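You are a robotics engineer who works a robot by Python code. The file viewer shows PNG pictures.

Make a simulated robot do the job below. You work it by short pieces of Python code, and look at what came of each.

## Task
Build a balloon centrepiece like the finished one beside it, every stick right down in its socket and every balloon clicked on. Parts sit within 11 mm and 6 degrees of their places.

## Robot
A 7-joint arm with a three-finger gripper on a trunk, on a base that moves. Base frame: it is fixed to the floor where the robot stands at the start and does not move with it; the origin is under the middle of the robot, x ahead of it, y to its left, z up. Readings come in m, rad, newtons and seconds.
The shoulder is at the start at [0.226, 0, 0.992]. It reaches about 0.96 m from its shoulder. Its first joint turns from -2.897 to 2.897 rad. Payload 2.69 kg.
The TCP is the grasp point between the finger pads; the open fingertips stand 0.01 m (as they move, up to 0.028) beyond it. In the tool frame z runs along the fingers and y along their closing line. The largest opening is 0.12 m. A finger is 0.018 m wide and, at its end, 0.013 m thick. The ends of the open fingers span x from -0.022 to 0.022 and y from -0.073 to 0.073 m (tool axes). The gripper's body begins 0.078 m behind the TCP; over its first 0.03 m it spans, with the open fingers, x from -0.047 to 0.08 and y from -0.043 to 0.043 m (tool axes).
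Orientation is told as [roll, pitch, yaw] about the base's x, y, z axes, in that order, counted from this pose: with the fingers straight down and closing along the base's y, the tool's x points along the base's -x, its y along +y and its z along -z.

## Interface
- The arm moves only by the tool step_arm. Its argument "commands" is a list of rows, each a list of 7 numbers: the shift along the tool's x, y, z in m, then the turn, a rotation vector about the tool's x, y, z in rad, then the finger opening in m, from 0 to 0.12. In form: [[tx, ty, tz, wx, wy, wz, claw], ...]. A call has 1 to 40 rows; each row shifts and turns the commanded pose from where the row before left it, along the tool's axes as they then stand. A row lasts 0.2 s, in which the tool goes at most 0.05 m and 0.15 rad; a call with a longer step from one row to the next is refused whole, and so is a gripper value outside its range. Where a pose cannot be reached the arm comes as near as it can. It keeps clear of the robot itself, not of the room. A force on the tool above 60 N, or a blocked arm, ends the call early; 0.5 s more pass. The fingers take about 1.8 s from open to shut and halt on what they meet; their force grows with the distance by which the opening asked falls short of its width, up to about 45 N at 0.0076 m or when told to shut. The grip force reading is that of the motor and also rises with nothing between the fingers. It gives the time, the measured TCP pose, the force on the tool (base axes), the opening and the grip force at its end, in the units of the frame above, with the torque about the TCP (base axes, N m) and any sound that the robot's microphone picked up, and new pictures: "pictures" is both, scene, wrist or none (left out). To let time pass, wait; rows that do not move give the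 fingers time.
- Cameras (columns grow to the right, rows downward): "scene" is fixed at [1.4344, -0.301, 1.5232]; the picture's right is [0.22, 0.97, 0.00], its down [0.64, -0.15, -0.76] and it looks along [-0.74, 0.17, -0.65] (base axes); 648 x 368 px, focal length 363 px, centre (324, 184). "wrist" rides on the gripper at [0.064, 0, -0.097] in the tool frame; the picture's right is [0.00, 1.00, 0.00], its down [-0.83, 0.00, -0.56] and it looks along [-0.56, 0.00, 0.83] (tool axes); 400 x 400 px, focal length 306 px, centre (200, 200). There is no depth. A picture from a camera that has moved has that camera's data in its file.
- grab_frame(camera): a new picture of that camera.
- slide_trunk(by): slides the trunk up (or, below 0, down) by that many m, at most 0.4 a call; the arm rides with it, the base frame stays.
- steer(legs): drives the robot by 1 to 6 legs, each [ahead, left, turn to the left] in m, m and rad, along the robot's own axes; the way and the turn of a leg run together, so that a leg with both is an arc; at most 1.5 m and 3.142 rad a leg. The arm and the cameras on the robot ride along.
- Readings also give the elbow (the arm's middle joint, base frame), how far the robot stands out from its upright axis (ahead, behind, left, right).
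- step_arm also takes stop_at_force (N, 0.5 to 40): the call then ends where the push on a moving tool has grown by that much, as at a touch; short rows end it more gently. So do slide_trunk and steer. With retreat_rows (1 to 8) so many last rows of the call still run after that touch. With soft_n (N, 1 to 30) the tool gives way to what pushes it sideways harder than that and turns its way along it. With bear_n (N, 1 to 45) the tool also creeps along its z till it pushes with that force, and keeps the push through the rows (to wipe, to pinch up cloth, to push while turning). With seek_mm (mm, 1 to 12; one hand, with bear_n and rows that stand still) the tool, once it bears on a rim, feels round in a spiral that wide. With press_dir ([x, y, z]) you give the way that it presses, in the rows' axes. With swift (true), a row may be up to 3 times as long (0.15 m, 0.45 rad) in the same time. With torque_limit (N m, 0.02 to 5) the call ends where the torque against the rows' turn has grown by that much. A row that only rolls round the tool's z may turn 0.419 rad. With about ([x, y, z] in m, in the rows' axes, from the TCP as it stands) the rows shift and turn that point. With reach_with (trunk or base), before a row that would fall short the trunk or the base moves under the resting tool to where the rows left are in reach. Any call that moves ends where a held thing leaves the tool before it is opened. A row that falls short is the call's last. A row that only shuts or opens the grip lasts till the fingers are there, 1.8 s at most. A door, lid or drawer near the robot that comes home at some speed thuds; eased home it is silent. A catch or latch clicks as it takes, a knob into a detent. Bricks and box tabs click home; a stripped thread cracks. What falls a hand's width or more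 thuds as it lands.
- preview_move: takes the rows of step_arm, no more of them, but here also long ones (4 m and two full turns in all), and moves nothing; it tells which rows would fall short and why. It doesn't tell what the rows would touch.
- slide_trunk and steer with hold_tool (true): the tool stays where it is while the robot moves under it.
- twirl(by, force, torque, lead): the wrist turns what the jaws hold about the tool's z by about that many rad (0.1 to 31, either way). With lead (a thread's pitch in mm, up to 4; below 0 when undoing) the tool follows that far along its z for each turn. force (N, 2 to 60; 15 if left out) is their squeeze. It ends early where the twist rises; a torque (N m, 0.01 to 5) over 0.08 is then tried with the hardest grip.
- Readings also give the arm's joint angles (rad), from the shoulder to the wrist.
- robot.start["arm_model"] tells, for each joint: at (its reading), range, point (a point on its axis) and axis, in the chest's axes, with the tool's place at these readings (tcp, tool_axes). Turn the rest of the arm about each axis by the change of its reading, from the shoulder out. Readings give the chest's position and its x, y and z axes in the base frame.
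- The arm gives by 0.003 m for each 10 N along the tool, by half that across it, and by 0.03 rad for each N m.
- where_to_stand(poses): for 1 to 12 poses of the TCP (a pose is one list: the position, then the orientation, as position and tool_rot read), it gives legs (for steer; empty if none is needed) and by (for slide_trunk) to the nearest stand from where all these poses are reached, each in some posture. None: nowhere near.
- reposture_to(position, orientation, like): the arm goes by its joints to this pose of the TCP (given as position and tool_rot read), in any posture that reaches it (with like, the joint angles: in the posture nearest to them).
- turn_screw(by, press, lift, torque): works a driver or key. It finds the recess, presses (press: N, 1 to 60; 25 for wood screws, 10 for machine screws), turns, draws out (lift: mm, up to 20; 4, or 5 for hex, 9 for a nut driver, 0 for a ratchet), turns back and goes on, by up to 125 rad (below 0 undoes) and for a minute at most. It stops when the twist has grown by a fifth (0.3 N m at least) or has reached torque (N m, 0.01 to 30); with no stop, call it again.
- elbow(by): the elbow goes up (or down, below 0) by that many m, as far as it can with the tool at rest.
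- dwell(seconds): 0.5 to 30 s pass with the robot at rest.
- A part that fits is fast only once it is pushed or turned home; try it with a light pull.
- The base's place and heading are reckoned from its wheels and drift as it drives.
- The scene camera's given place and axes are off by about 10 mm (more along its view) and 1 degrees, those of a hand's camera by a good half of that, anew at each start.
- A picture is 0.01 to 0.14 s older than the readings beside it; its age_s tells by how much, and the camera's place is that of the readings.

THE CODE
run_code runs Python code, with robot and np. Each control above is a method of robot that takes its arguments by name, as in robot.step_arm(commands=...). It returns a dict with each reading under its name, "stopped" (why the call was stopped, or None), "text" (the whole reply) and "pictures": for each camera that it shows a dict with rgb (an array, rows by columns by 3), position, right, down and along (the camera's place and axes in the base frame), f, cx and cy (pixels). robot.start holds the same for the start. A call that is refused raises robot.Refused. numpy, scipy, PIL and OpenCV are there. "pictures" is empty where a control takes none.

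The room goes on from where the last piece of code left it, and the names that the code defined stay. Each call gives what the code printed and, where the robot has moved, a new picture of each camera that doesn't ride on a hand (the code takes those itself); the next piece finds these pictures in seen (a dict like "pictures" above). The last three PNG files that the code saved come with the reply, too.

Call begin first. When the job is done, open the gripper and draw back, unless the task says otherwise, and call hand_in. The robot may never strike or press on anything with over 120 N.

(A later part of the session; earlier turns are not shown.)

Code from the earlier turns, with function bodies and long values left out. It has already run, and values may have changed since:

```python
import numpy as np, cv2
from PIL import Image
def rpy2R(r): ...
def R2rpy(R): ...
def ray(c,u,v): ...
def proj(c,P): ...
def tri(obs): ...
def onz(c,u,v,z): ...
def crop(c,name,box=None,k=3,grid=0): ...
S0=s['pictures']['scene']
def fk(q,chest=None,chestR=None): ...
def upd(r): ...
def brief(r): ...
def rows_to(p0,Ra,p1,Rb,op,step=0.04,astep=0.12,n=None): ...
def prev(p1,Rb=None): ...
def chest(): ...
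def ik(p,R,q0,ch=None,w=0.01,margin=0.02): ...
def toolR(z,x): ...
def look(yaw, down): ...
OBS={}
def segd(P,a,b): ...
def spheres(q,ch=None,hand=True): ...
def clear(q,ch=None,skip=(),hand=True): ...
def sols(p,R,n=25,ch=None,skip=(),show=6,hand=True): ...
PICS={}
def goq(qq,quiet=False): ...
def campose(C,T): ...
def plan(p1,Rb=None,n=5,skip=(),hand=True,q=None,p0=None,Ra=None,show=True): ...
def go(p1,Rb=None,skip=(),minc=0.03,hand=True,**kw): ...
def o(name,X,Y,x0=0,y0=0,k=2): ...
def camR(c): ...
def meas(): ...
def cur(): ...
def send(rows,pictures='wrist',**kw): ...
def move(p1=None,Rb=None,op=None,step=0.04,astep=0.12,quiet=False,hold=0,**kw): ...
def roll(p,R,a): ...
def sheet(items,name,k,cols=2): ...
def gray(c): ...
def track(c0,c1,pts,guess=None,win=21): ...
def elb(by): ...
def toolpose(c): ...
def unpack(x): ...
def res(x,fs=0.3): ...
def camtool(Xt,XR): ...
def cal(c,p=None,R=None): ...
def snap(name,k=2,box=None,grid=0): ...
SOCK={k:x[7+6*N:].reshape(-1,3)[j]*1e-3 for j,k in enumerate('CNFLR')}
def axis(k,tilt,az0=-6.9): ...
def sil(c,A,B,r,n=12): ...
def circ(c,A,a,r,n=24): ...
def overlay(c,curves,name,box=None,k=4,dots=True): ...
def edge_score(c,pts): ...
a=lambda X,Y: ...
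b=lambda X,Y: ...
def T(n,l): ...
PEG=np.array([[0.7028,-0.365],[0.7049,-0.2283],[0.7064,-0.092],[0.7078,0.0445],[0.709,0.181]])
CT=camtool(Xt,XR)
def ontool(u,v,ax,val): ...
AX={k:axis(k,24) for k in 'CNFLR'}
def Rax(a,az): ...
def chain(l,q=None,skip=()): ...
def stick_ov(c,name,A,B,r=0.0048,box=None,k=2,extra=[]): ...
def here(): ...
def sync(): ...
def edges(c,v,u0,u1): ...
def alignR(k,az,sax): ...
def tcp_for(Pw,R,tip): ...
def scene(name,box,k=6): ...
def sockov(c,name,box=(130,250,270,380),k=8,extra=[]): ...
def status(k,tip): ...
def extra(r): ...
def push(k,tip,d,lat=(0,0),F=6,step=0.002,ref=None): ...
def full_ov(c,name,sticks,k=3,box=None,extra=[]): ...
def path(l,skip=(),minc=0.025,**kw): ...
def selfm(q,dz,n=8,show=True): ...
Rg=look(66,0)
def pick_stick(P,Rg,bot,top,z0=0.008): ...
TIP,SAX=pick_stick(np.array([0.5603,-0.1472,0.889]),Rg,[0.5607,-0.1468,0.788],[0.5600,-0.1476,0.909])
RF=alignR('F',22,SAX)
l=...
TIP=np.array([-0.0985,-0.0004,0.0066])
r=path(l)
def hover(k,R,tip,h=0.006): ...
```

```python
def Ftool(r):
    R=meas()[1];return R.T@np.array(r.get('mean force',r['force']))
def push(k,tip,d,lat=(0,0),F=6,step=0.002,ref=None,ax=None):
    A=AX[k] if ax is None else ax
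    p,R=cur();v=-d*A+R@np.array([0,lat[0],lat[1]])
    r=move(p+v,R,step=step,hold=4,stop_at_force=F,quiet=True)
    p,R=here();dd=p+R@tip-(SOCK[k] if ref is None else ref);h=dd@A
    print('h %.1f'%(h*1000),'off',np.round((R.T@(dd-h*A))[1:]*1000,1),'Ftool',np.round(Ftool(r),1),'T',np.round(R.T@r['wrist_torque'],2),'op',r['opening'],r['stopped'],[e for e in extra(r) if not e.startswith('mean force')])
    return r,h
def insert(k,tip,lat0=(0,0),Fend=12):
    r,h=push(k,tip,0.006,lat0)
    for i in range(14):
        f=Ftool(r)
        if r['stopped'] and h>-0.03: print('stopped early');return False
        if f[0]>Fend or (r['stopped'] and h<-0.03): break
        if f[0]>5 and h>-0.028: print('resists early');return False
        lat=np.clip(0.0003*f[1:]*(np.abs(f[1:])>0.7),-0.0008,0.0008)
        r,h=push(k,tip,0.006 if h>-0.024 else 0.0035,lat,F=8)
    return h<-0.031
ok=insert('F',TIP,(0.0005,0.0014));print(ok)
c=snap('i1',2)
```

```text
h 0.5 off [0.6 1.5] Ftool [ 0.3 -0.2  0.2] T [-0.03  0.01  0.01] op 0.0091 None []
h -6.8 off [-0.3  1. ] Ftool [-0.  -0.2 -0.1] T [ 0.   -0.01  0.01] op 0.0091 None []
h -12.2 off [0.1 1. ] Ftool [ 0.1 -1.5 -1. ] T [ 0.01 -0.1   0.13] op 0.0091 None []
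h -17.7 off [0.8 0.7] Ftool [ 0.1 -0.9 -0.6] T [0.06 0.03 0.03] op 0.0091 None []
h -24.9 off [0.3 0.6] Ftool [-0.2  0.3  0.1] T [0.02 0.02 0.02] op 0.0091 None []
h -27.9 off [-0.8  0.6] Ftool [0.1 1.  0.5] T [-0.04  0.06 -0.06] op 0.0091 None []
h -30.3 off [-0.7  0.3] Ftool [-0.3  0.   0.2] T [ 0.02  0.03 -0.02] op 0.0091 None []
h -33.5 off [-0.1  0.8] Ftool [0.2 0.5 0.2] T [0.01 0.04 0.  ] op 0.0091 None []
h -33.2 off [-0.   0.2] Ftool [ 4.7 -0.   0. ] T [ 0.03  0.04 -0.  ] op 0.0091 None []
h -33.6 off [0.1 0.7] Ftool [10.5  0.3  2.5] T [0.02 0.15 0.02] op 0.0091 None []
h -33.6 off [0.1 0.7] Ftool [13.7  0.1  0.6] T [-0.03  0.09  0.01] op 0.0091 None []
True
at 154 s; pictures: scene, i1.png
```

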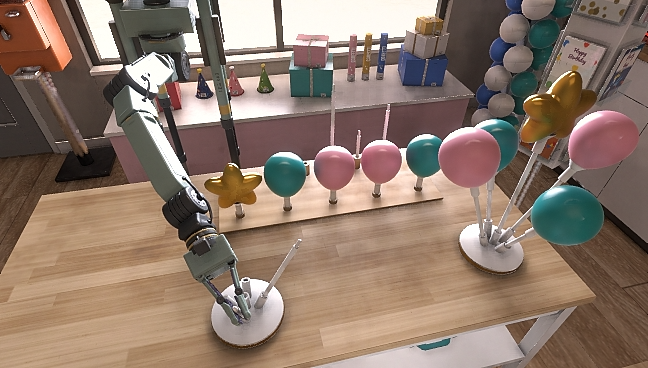

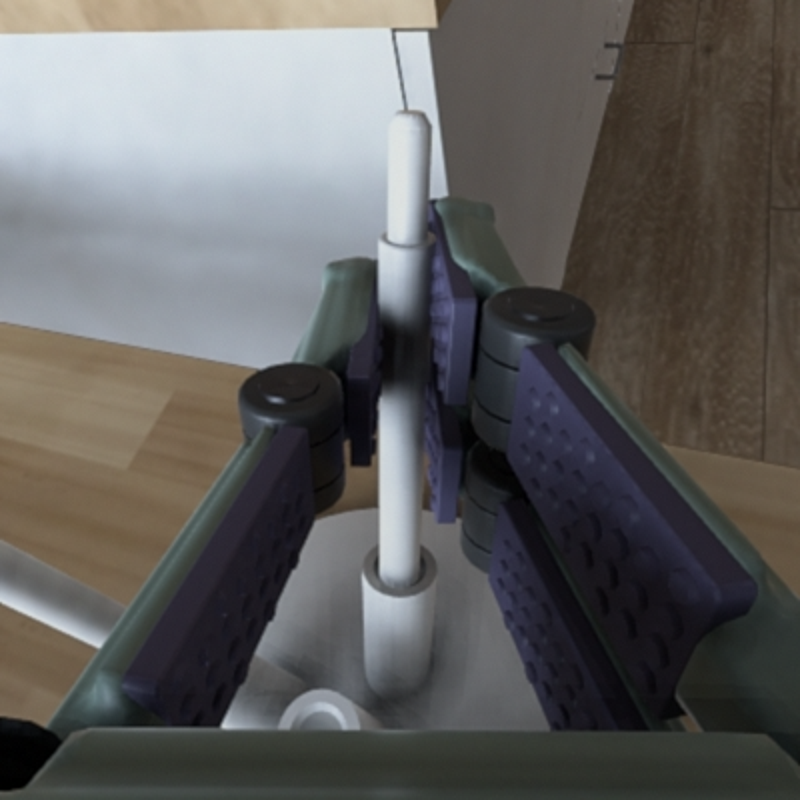

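```python
def release(k,tip,back=0.07,op=0.03):
    r,h=push(k,tip,-0.008,F=25)
    r=move(op=op,hold=2,quiet=True)
    p,R=cur();r=move(p-back*R[:,2],R,step=0.02,hold=2,stop_at_force=6);return r
release('F',TIP,0.06)
OBS['F']=(SOCK['F'],SOCK['F']+0.105*AX['F'],0.008)
c=snap('f1',0);full_ov(c,'a.png',{'L':0.165,'F':0.086})
move(op=0.07,quiet=True)
p,R=campose([0.96,-0.56,1.06],[1.05,-0.33,0.93]);r=path([([0.97,-0.44,1.02],look(40,10)),(p,R)],hold=2)
c=snap('f2',0);full_ov(c,'b.png',{'L':0.165,'F':0.086});
```

```text
h -33.7 off [-0.4 -0.2] Ftool [4.4 0.7 0.1] T [-0.04  0.06 -0.07] op 0.0091 None []
t 160.9 p [1.0166, -0.3985, 0.9295] rot [-0.464, 1.144, 3.025] F [0.0, 0.1, -0.8] T [0.01, -0.01, 0.01] op 0.0294 g 0.1 
   q [0.293, 2.044, -2.426, 1.26, -0.122, -0.175, -0.37] elb [0.5151, -0.6121, 1.1742] trunk [-0.611, 0.003] stop None {}
   err mm/mrad [array([-2. , -0.2,  2.6]), array([ 2.7, -1.3, -0.8]), array([-0.3, -0.1,  2. ])]
plan (0.044, 'F-fing') err 0.0001 [ 0.76  1.7  -1.66  1.37 -0.63  0.16 -0.8 ] elb [ 0.47 -0.76  1.08]
plan (0.106, 'F-fing') err 0.0380 [ 0.27  1.46 -1.11  0.2  -0.35  1.29 -1.62] elb [ 0.55 -0.61  1.01]
NOT MOVED would fall short: row 5 (row 5: the arm is stretched; short by 0.003 m and 0.035 rad; no clear posture reaches the last pose from here; it does with the base 0.1 m ahead and 0.0 to the left; it does with the tool turned by [0.367, -0.105, -0.367] rad about the base axes; with reach_with the robot looks for a place from which the rows are in reach)
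PATH ENDED None
at 163 s; pictures: scene, a.png, b.png
```

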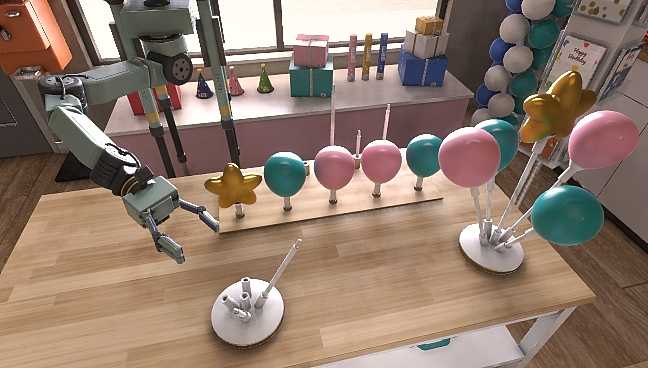

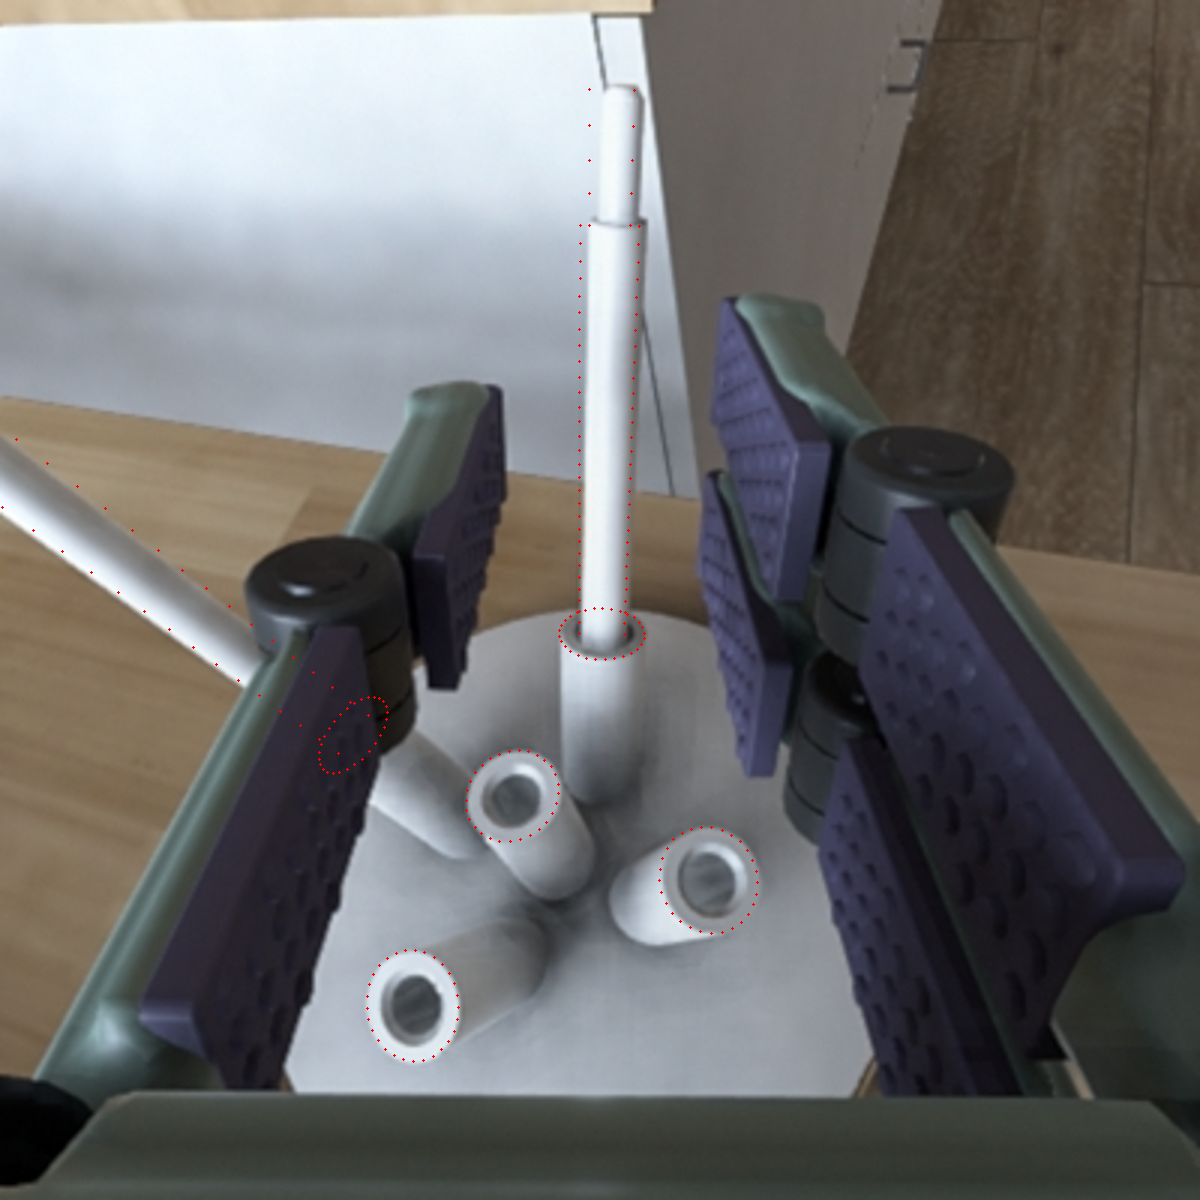

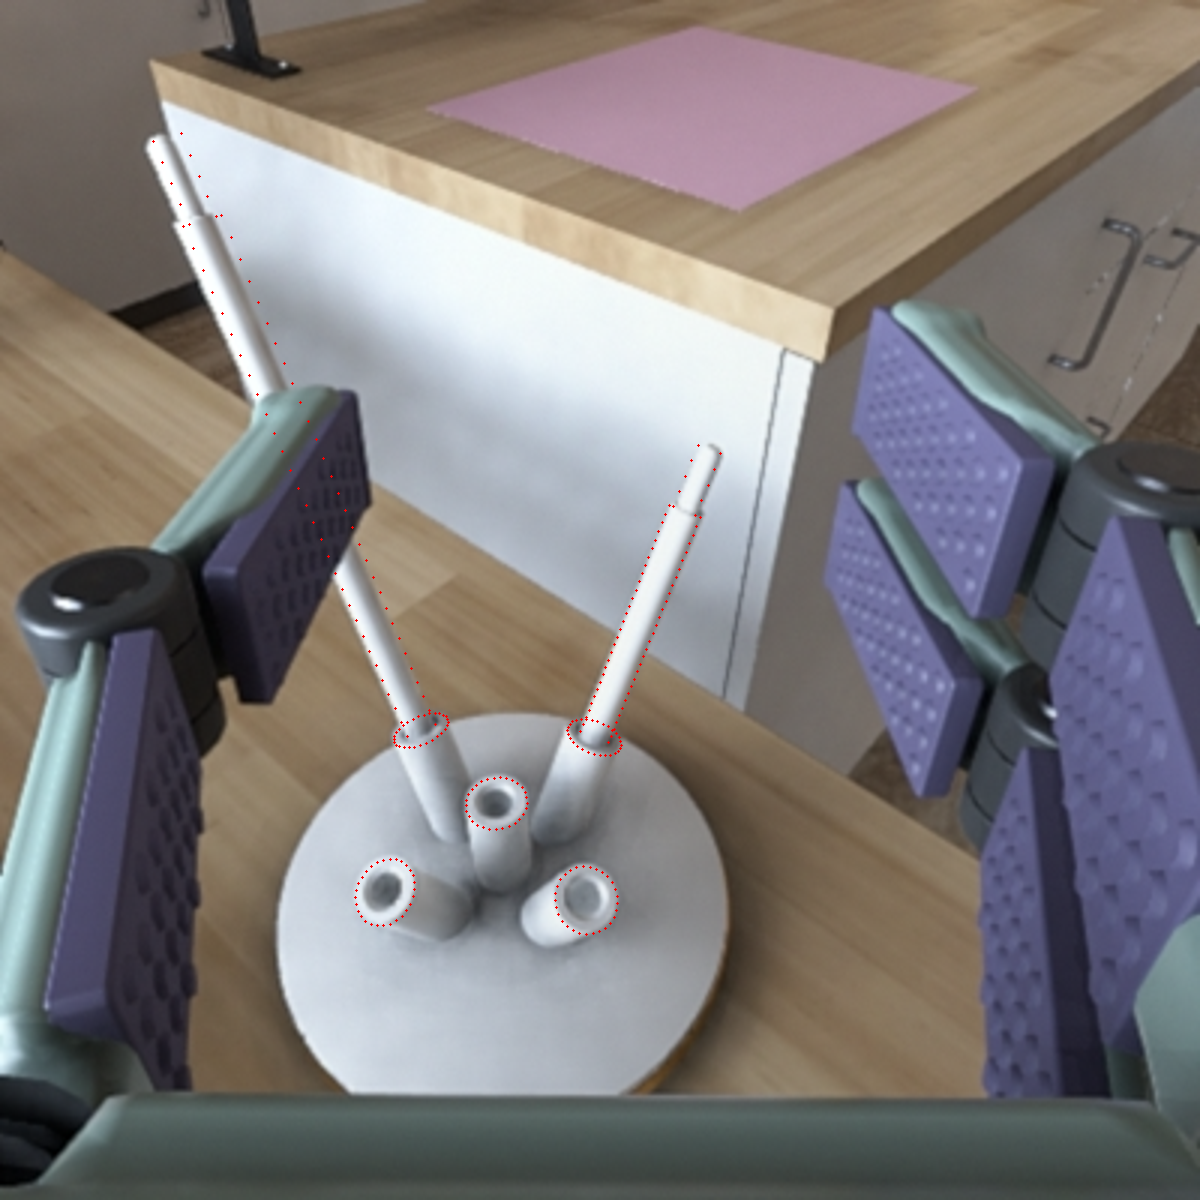

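```python
Rb=look(35,12);CUP=np.r_[PEG[1],0.822]
l=[([0.88,-0.44,1.08],look(45,5)),([0.68,-0.34,1.09],look(58,5)),([0.60,-0.27,1.03],look(62,10)),([0.605,-0.29,0.93],look(58,12)),(CUP-0.075*look(45,14)[:,2]+[0,0,0.012],look(45,14))]
chain(l+[(CUP-0.06*Rb[:,2],Rb),(CUP-0.012*Rb[:,2],Rb)],skip=('b1',));
```

```text
plan (0.135, 'F-fing') err 0.0000 [ 0.98  1.75 -1.55  1.69 -0.58  0.12 -0.81] elb [ 0.42 -0.81  1.1 ]
plan (0.084, 'b0t-fing') err 0.0000 [ 1.17  1.9  -1.48  2.26 -0.51 -0.08 -0.74] elb [ 0.35 -0.84  1.15]
plan (0.082, 'b0t-fing') err 0.0000 [ 1.04  2.08 -1.61  2.47 -0.43 -0.33 -0.76] elb [ 0.38 -0.79  1.2 ]
plan (0.047, 'b0-fing') err 0.0000 [ 0.95  1.95 -1.91  2.49 -0.54 -0.51 -0.89] elb [ 0.41 -0.79  1.15]
plan (0.018, 'b0-fing') err 0.0000 [ 0.7   1.84 -2.12  2.38 -0.4  -0.84 -1.02] elb [ 0.48 -0.74  1.11]
plan (0.023, 'b0-fing') err 0.0000 [ 0.55  1.73 -2.14  2.36 -0.29 -1.16 -1.1 ] elb [ 0.51 -0.7   1.07]
plan (0.011, 'b0-palm') err 0.0000 [ 0.47  1.71 -2.13  2.21 -0.27 -1.09 -1.09] elb [ 0.53 -0.68  1.06]
at 163 s; pictures: none, as the robot has not moved
```

```python
move(op=0.04,quiet=True)
r=path(l[:4],skip=('b1',))
c=snap('c0',3)
if r:
    R1=look(36,14)
    r=path([(CUP-0.085*R1[:,2]+[0,0,0.012],R1)],skip=('b1',),minc=0.015,stop_at_force=5,hold=2)
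    c=snap('c1',3)
```

```text
plan (0.138, 'F-fing') err 0.0000 [ 0.98  1.75 -1.55  1.69 -0.58  0.12 -0.81] elb [ 0.42 -0.81  1.1 ]
plan (0.084, 'b0t-fing') err 0.0000 [ 1.17  1.9  -1.48  2.26 -0.52 -0.08 -0.73] elb [ 0.35 -0.84  1.15]
plan (0.082, 'b0t-fing') err 0.0000 [ 1.04  2.09 -1.61  2.47 -0.45 -0.34 -0.74] elb [ 0.38 -0.79  1.21]
plan (0.047, 'b0-fing') err 0.0000 [ 0.97  1.91 -1.9   2.49 -0.51 -0.49 -0.96] elb [ 0.41 -0.8   1.14]
t 169.1 p [0.6058, -0.2905, 0.9289] rot [0.011, 1.364, -2.118] F [0.0, 0.3, 0.0] T [0.02, 0.03, 0.04] op 0.0396 g 0.0 
   q [0.981, 1.869, -1.888, 2.485, -0.476, -0.471, -1.021] elb [0.41, -0.8084, 1.1264] trunk [-0.611, 0.003] stop None {}
plan (0.028, 'b0-fing') err 0.0000 [ 0.64  1.75 -2.08  2.45 -0.23 -1.11 -1.17] elb [ 0.49 -0.73  1.08]
t 173.0 p [0.6374, -0.2758, 0.8539] rot [-0.015, 1.33, -2.535] F [1.2, -0.6, -0.7] T [0.0, 0.02, 0.0] op 0.0396 g 0.1 
   q [0.637, 1.751, -2.082, 2.449, -0.229, -1.126, -1.166] elb [0.4955, -0.7229, 1.0801] trunk [-0.611, 0.003] stop None {}
at 173 s; pictures: scene, c0.png, c1.png
```

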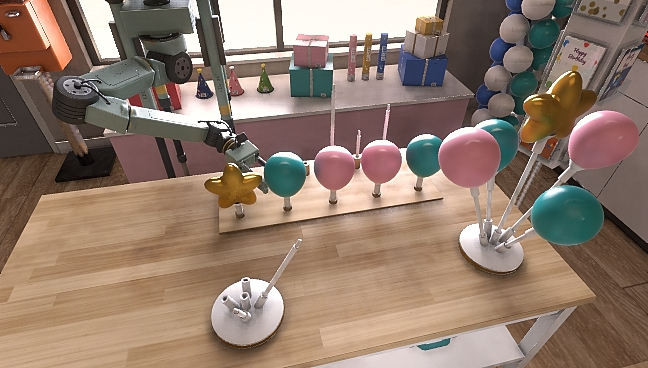

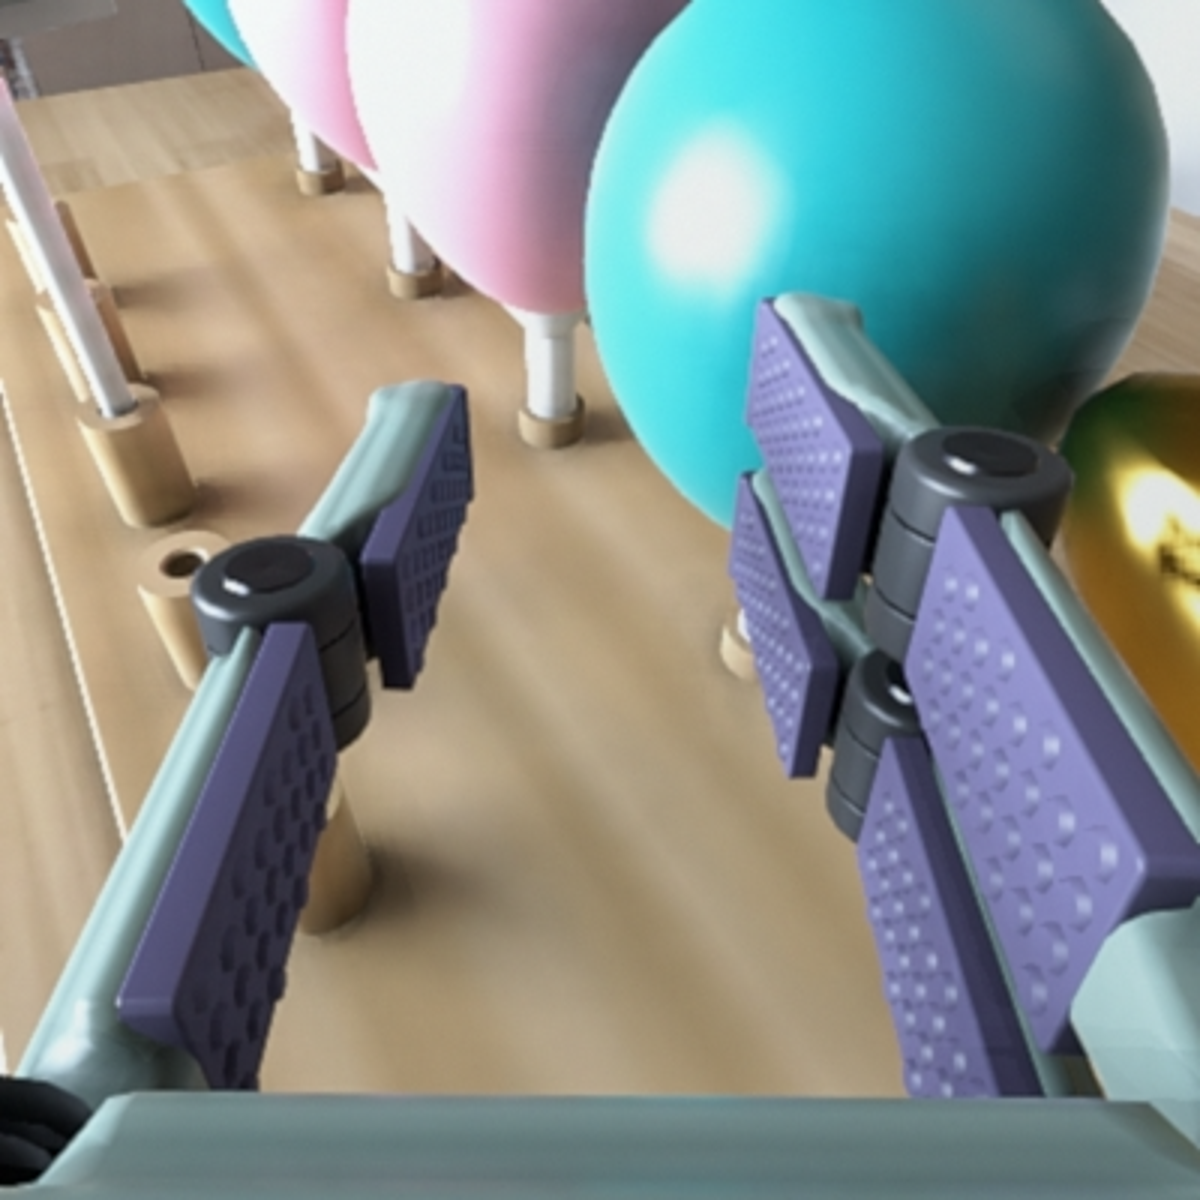

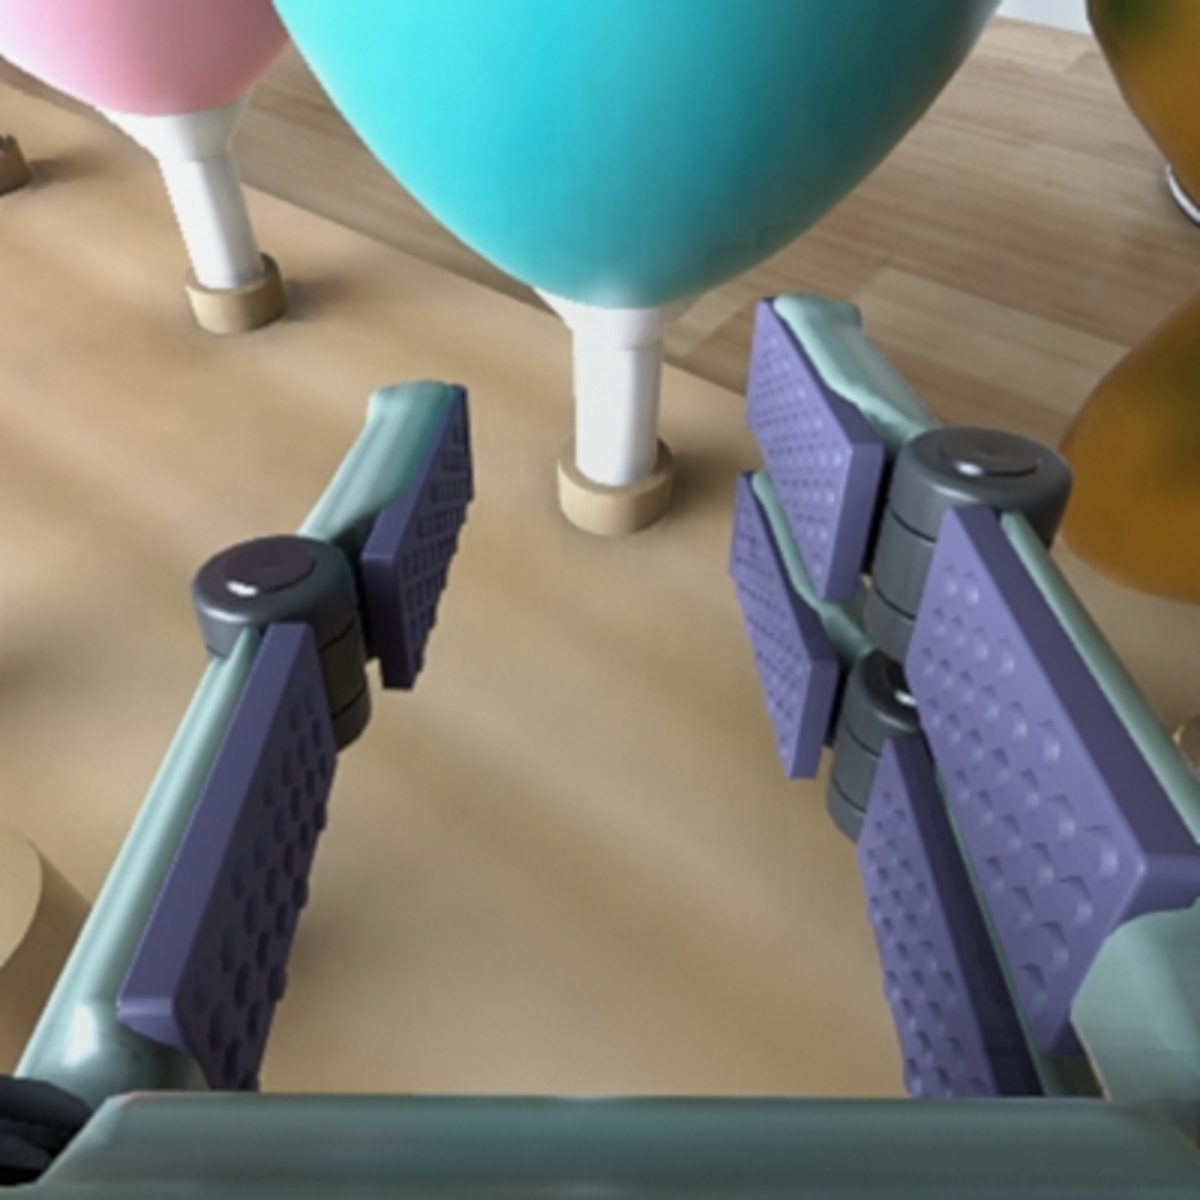

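```python
S=robot.grab_frame(camera='scene')['pictures']['scene']
Image.fromarray(np.hstack([crop(S0,None,(195,135,315,225),6),crop(S,None,(195,135,315,225),6)])).save('a.png')
c=PICS['c1'];Z=np.array([0,0,1.]);pg=lambda z,i=1:np.r_[PEG[i],z]
cv_=[]
for i in (1,2): cv_+=[circ(c,pg(0.798,i),Z,0.012,40),circ(c,pg(0.788,i),Z,0.012,40),circ(c,pg(0.798,i),Z,0.0085,30),circ(c,pg(0.83,i),Z,0.0085,30),circ(c,pg(0.843,i),Z,0.018,50)]
overlay(c,cv_,'b.png',(20,10,260,190),6);
```

```text
at 173 s; pictures: a.png, b.png
```

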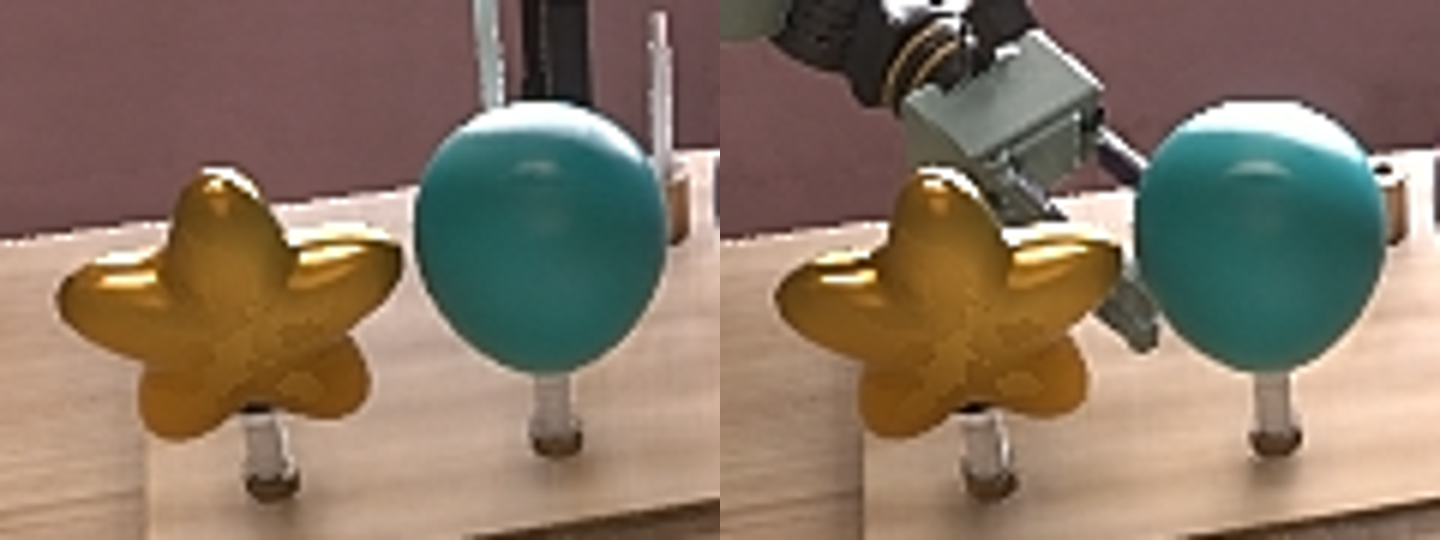

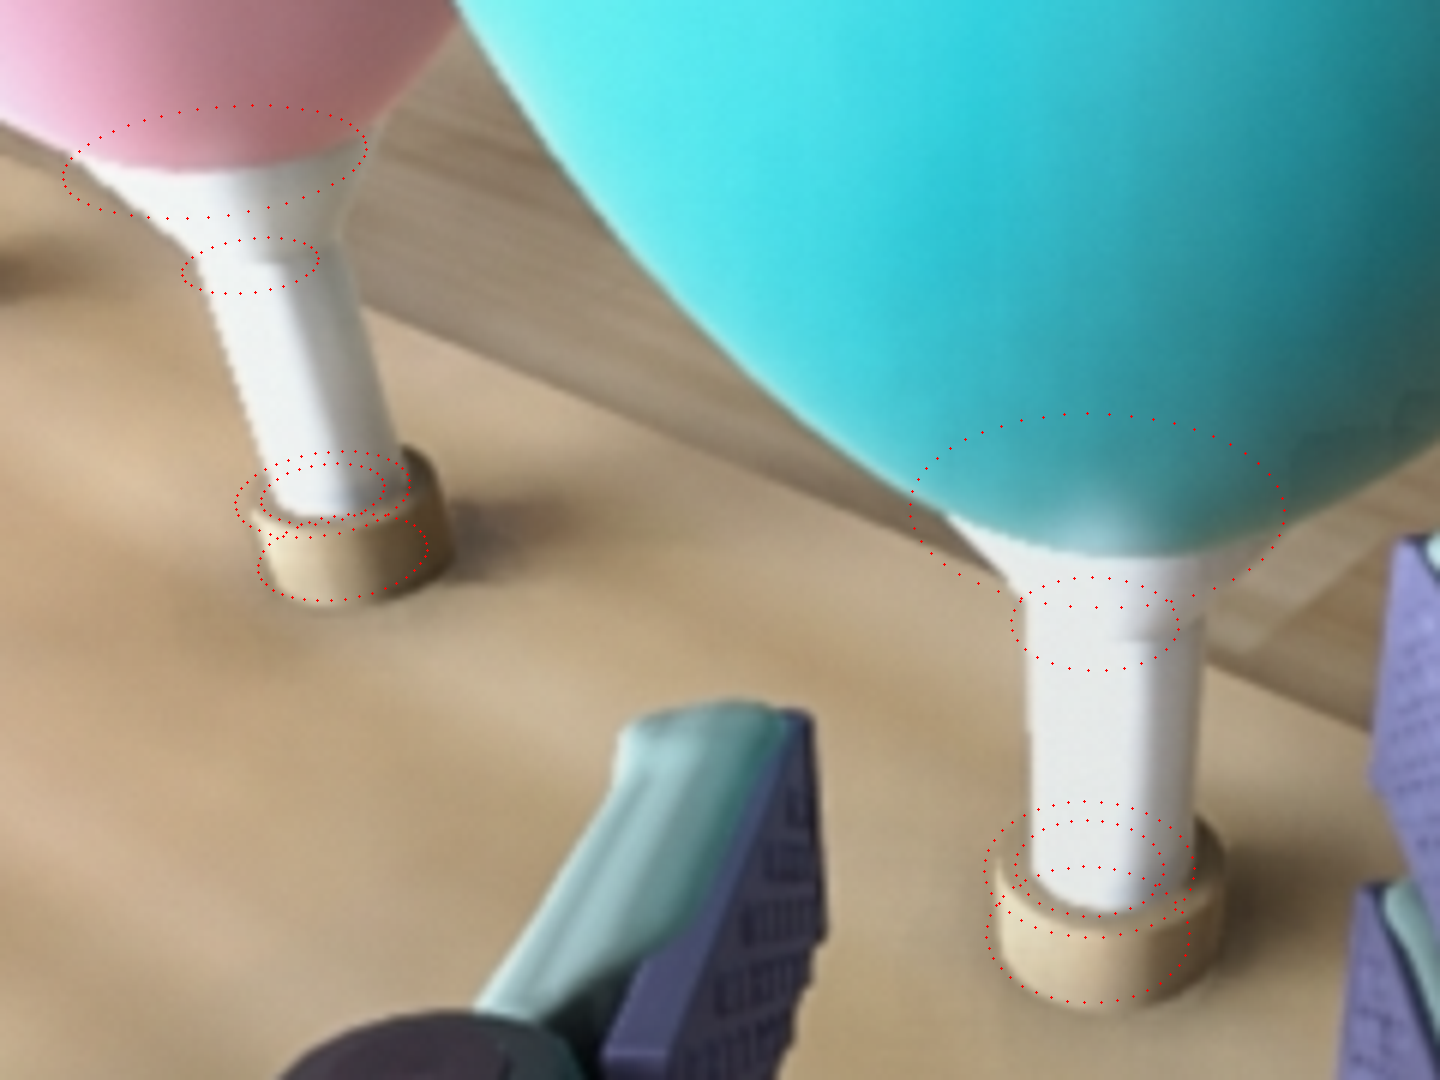

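```python
d=lambda X,Y:o('c1',X,Y,20,10,6)
P1=T('peg1',[d(1111,862),b(536,916),o('r5',511,800,100,0,4)])
P2=T('peg2',[d(343,486),b(430,752),o('r5',606,660,100,0,4),o('c0',551,406,0,0,3)])
T('peg3',[o('c0',414,264,0,0,3),b(361,647)]);T('peg4',[o('c0',318,166,0,0,3),b(315,580)])
PEG[1]=P1[:2];PEG[2]=P2[:2]
c=PICS['c1'];cv_=[]
prof=[(0.788,0.013),(0.7985,0.013),(0.7985,0.009),(0.8335,0.009),(0.849,0.018)]
for i in (1,2): cv_+=[circ(c,pg(z,i),Z,r_,50) for z,r_ in prof]
overlay(c,cv_,'b.png',(20,10,260,190),6);
# balloon outline -> radius against height, pink one seen nearly level
def outline(c,i,pts):
    for u,v in pts:
        o_,dd=ray(c,u,v);t=((PEG[i]-o_[:2])@dd[:2])/(dd[:2]@dd[:2]);Q=o_+t*dd;print('z %.4f r %.4f'%(Q[2],np.linalg.norm(Q[:2]-PEG[i])),end=' | ')
    print()
outline(c,2,[(20+X/6,10+Y/6) for X,Y in[(275,490),(200,258),(68,150),(0,115),(405,475),(337,240),(378,120),(455,10)]])
outline(PICS['r2'],1,[(140+X/4,Y/4) for X,Y in[(500,790),(450,740),(410,670),(395,590),(400,520),(440,430),(520,375),(610,358),(760,420),(803,520)]])
```

```text
peg1 [ 0.7049 -0.2304  0.7999] 1.0
peg2 [ 0.7066 -0.095   0.7997] 1.3
peg3 [0.7036 0.0298 0.8043] 0.1
peg4 [0.7077 0.174  0.7988] 0.4
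z 0.8011 r 0.0078 | z 0.8328 r 0.0074 | z 0.8474 r 0.0178 | z 0.8523 r 0.0235 | z 0.7999 r 0.0098 | z 0.8326 r 0.0095 | z 0.8463 r 0.0182 | z 0.8579 r 0.0303 | 
z 0.8441 r 0.0178 | z 0.8600 r 0.0351 | z 0.8826 r 0.0494 | z 0.9077 r 0.0559 | z 0.9285 r 0.0561 | z 0.9540 r 0.0470 | z 0.9694 r 0.0268 | z 0.9749 r 0.0037 | z 0.9620 r 0.0367 | z 0.9379 r 0.0523 |
at 173 s; pictures: b.png
```

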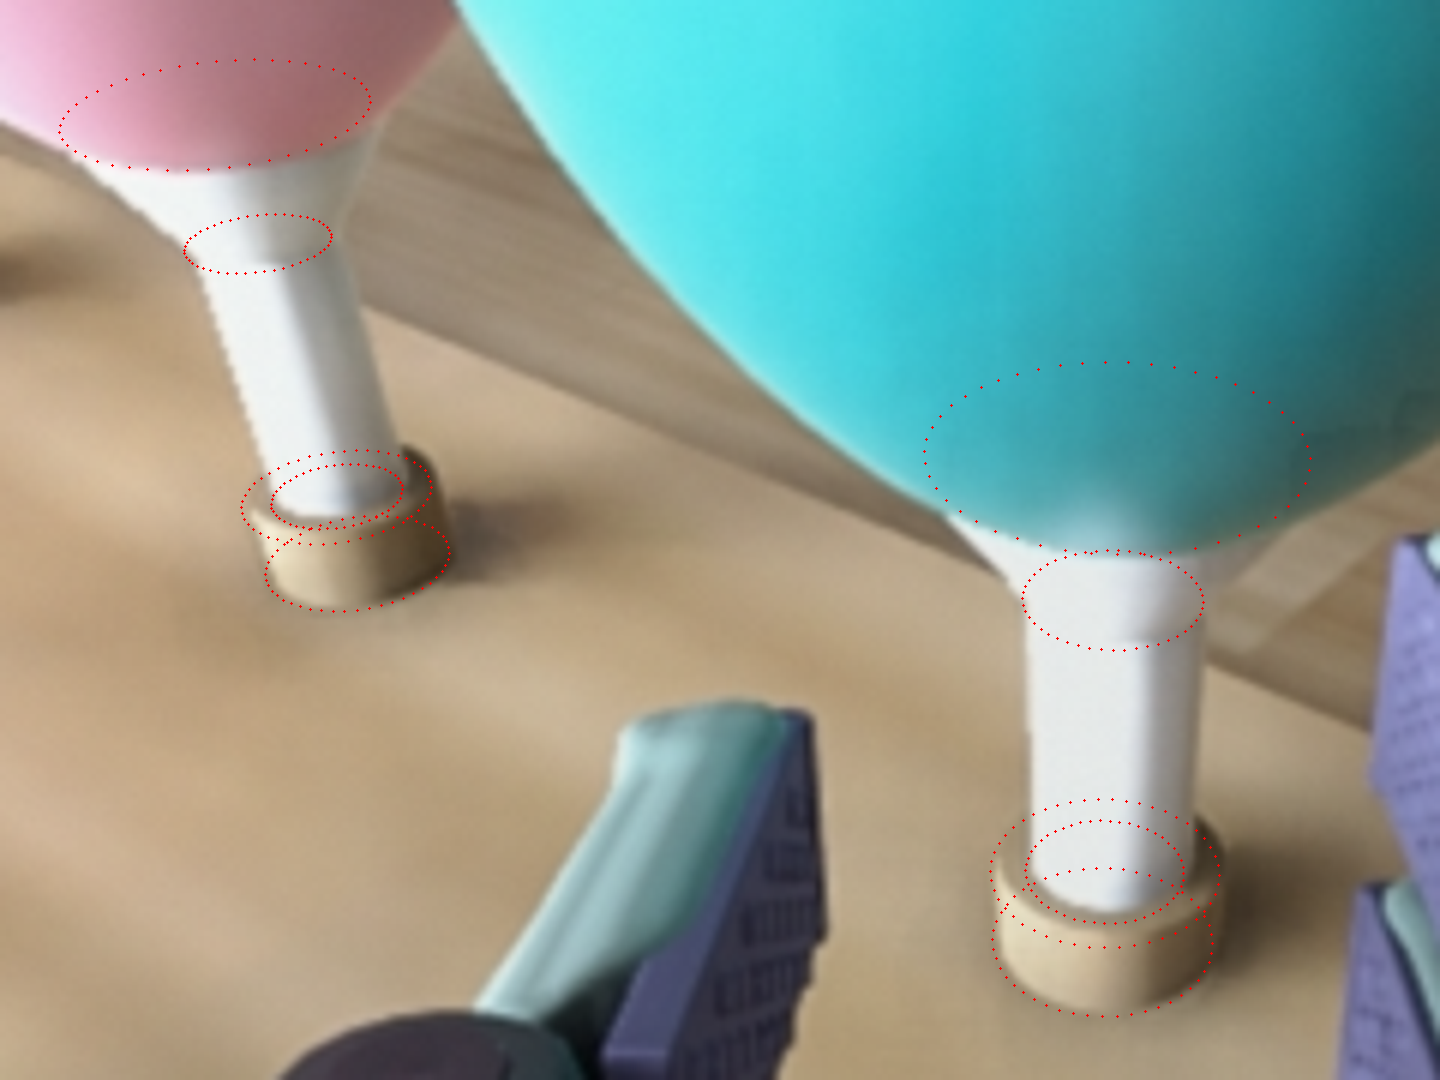

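```python
PEG[1]=[0.7052,-0.2305];PEG[2]=[0.7066,-0.095];PEG[3]=[0.7078,0.0405];PEG[4]=[0.709,0.176];PEG[0]=[0.7035,-0.366]
for i in (1,2,3,4): OBS['b%d'%i]=(np.r_[PEG[i],0.89],np.r_[PEG[i],0.918],0.056)
Rb=look(31,14);CUP=np.r_[PEG[1],0.8245]
move(op=0.046,quiet=True);sync()
r=move(CUP-0.06*Rb[:,2],Rb,step=0.01,hold=2,stop_at_force=4);c=snap('c2',0)
sync()
r=move(CUP-0.013*Rb[:,2],Rb,step=0.006,hold=3,stop_at_force=3);c=snap('c3',0)
print(c['tR'].T@(CUP-c['tp']))
prof=[(0.7895,0.013),(0.80,0.013),(0.80,0.009),(0.834,0.009),(0.849,0.018)]
for n in('c2','c3'):
    c=PICS[n];overlay(c,[circ(c,pg(z,1),Z,r_,40) for z,r_ in prof],n+'.png',(80,20,320,260),4)
```

```text
t 175.3 p [0.6549, -0.2616, 0.8398] rot [0.015, 1.325, -2.582] F [0.0, -0.1, -0.4] T [-0.01, 0.0, -0.03] op 0.0455 g 0.1 
   q [0.543, 1.696, -2.082, 2.372, -0.178, -1.223, -1.187] elb [0.5119, -0.6967, 1.0599] trunk [-0.611, 0.003] stop None {}
   err mm/mrad [array([-0.4, -1.1,  0.8]), array([-3.9, -0.7,  4. ]), array([ 0.5, -0.3,  1.5])]
t 178.0 p [0.6942, -0.236, 0.8257] rot [0.013, 1.324, -2.591] F [-0.1, -0.4, -0.5] T [0.01, 0.04, 0.0] op 0.0455 g 0.0 
   q [0.471, 1.66, -2.072, 2.222, -0.162, -1.159, -1.185] elb [0.5236, -0.6745, 1.0467] trunk [-0.611, 0.003] stop None {}
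   err mm/mrad [array([-0.2,  1. , -1.9]), array([-4. ,  0.5, -3.1]), array([ 0.2,  1.3, -2.5])]
[0.002  0.001  0.0118]
at 178 s; pictures: scene, c2.png, c3.png
```

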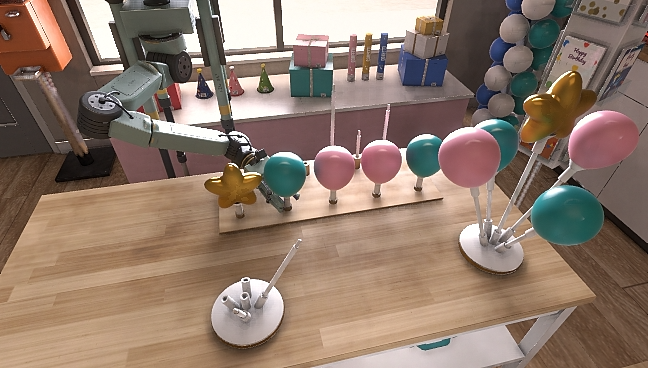

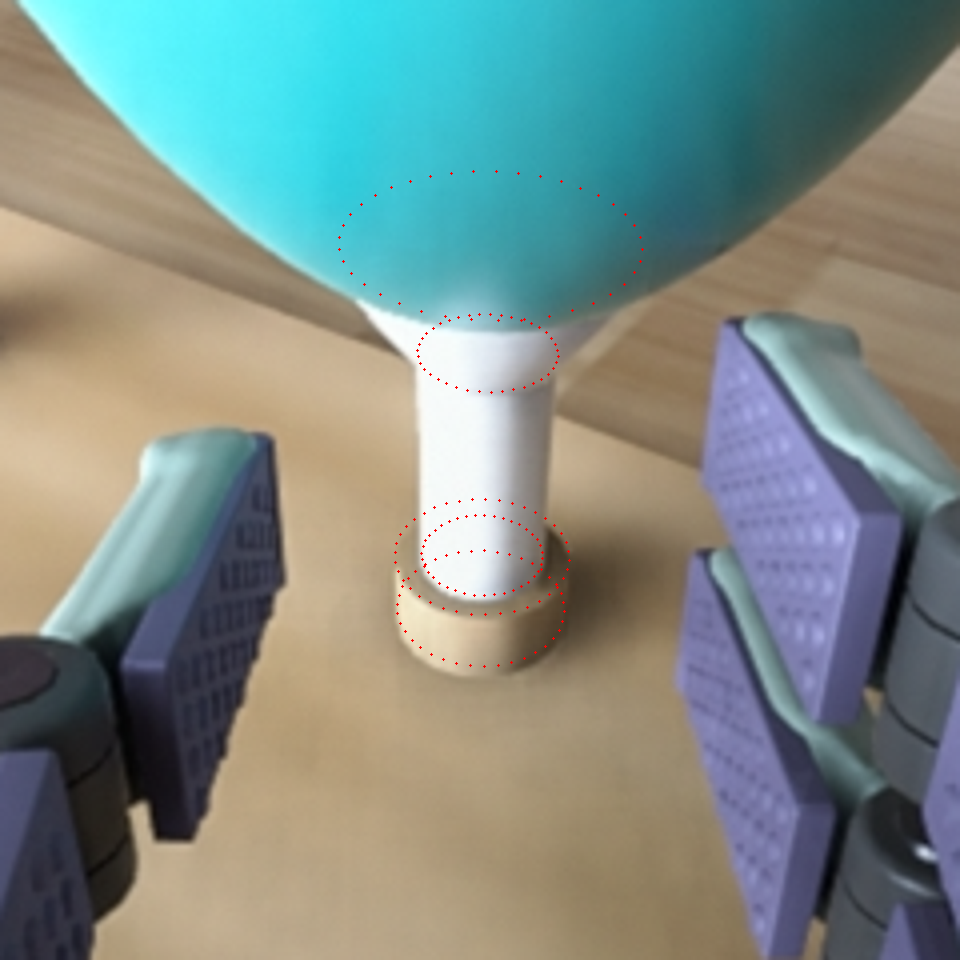

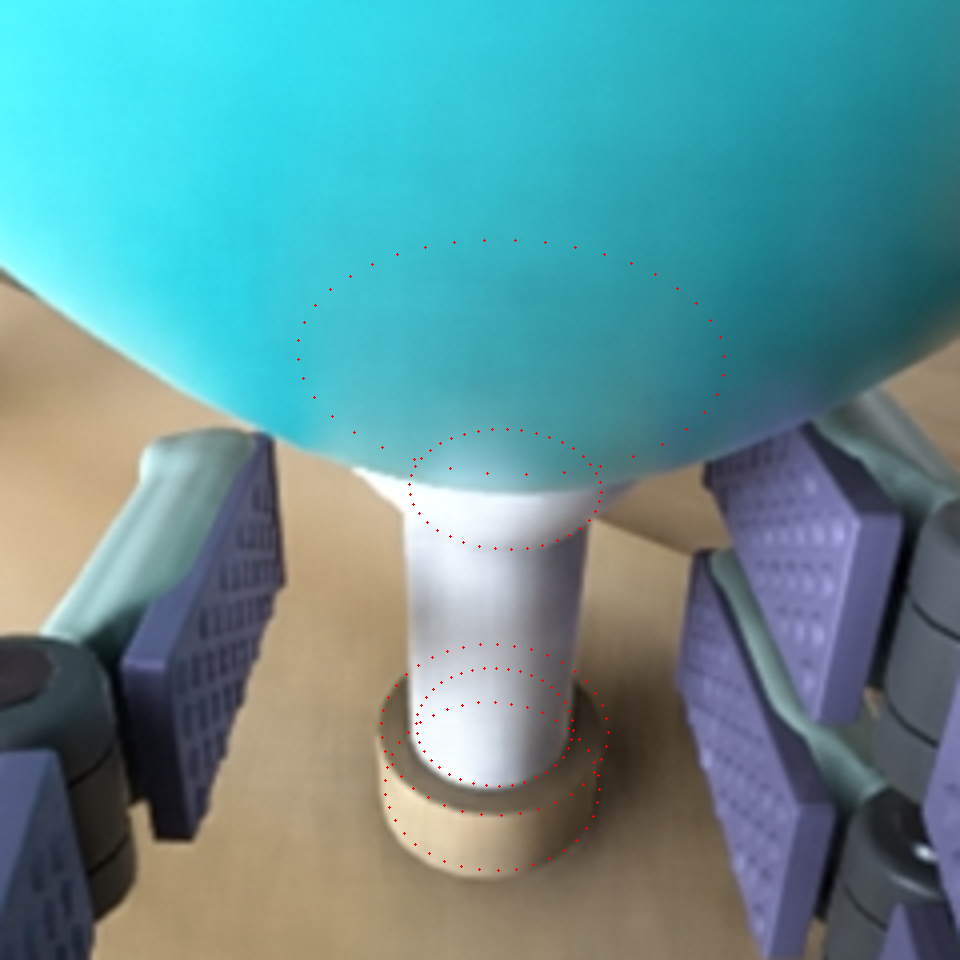

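```python
ims=[]
for op in (0.042,0.038,0.034,0.0305,0.027):
    r=send([[0,0,0,0,0,0,op]]+[[0,0,0,0,0,0,op]]*4)
    f=Ftool(r);c=snap('q%d'%(op*1000),0)
    print(op,r['opening'],'grip',r['grip_force'],'F',f.round(1),[e[0] for e in edges(c,165,170,240)],[e[0] for e in edges(c,200,170,240)])
    ims.append(crop(c,None,(110,80,310,250),3))
    if np.linalg.norm(f)>1.5 or r['grip_force']>2: break
while len(ims)<6: ims.append(ims[0]*0)
Image.fromarray(np.vstack([np.hstack(ims[:3]),np.hstack(ims[3:])])).save('a.png')
```

```text
0.042 0.0417 grip 0.1 F [ 0.1  0.  -0.2] [np.float64(181.76), np.float64(191.01), np.float64(209.11), np.float64(213.2), np.float64(225.79)] [np.float64(174.98), np.float64(182.81), np.float64(206.2), np.float64(211.5), np.float64(222.26)]
0.038 0.0377 grip 0.0 F [-0.2 -0.3 -0.1] [np.float64(181.91), np.float64(190.59), np.float64(206.02), np.float64(209.03), np.float64(213.01), np.float64(214.73), np.float64(225.82)] [np.float64(174.98), np.float64(182.81), np.float64(205.69), np.float64(207.86), np.float64(211.75), np.float64(215.04), np.float64(222.26)]
0.034 0.0334 grip 0.1 F [-0.1  0.2 -0. ] [np.float64(180.26), np.float64(184.94), np.float64(189.25), np.float64(204.46), np.float64(207.28), np.float64(209.61), np.float64(212.84), np.float64(224.04)] [np.float64(174.99), np.float64(181.87), np.float64(205.7), np.float64(210.07), np.float64(221.26)]
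0.0305 0.031 grip 0.3 F [-0.   0.4 -0.2] [np.float64(179.12), np.float64(185.78), np.float64(188.85), np.float64(209.19), np.float64(223.04), np.float64(235.94)] [np.float64(174.93), np.float64(181.87), np.float64(206.12), np.float64(210.2), np.float64(221.76), np.float64(229.86), np.float64(236.16)]
0.027 0.0269 grip 0.1 F [0.2 1.2 0.3] [np.float64(171.86), np.float64(178.36), np.float64(180.94), np.float64(185.9), np.float64(189.05), np.float64(207.18), np.float64(218.06), np.float64(222.17), np.float64(231.6), np.float64(235.12)] [np.float64(174.92), np.float64(182.89), np.float64(206.09), np.float64(210.22), np.float64(218.97), np.float64(220.93), np.float64(223.17), np.float64(232.27)]
at 184 s; pictures: scene, a.png
```

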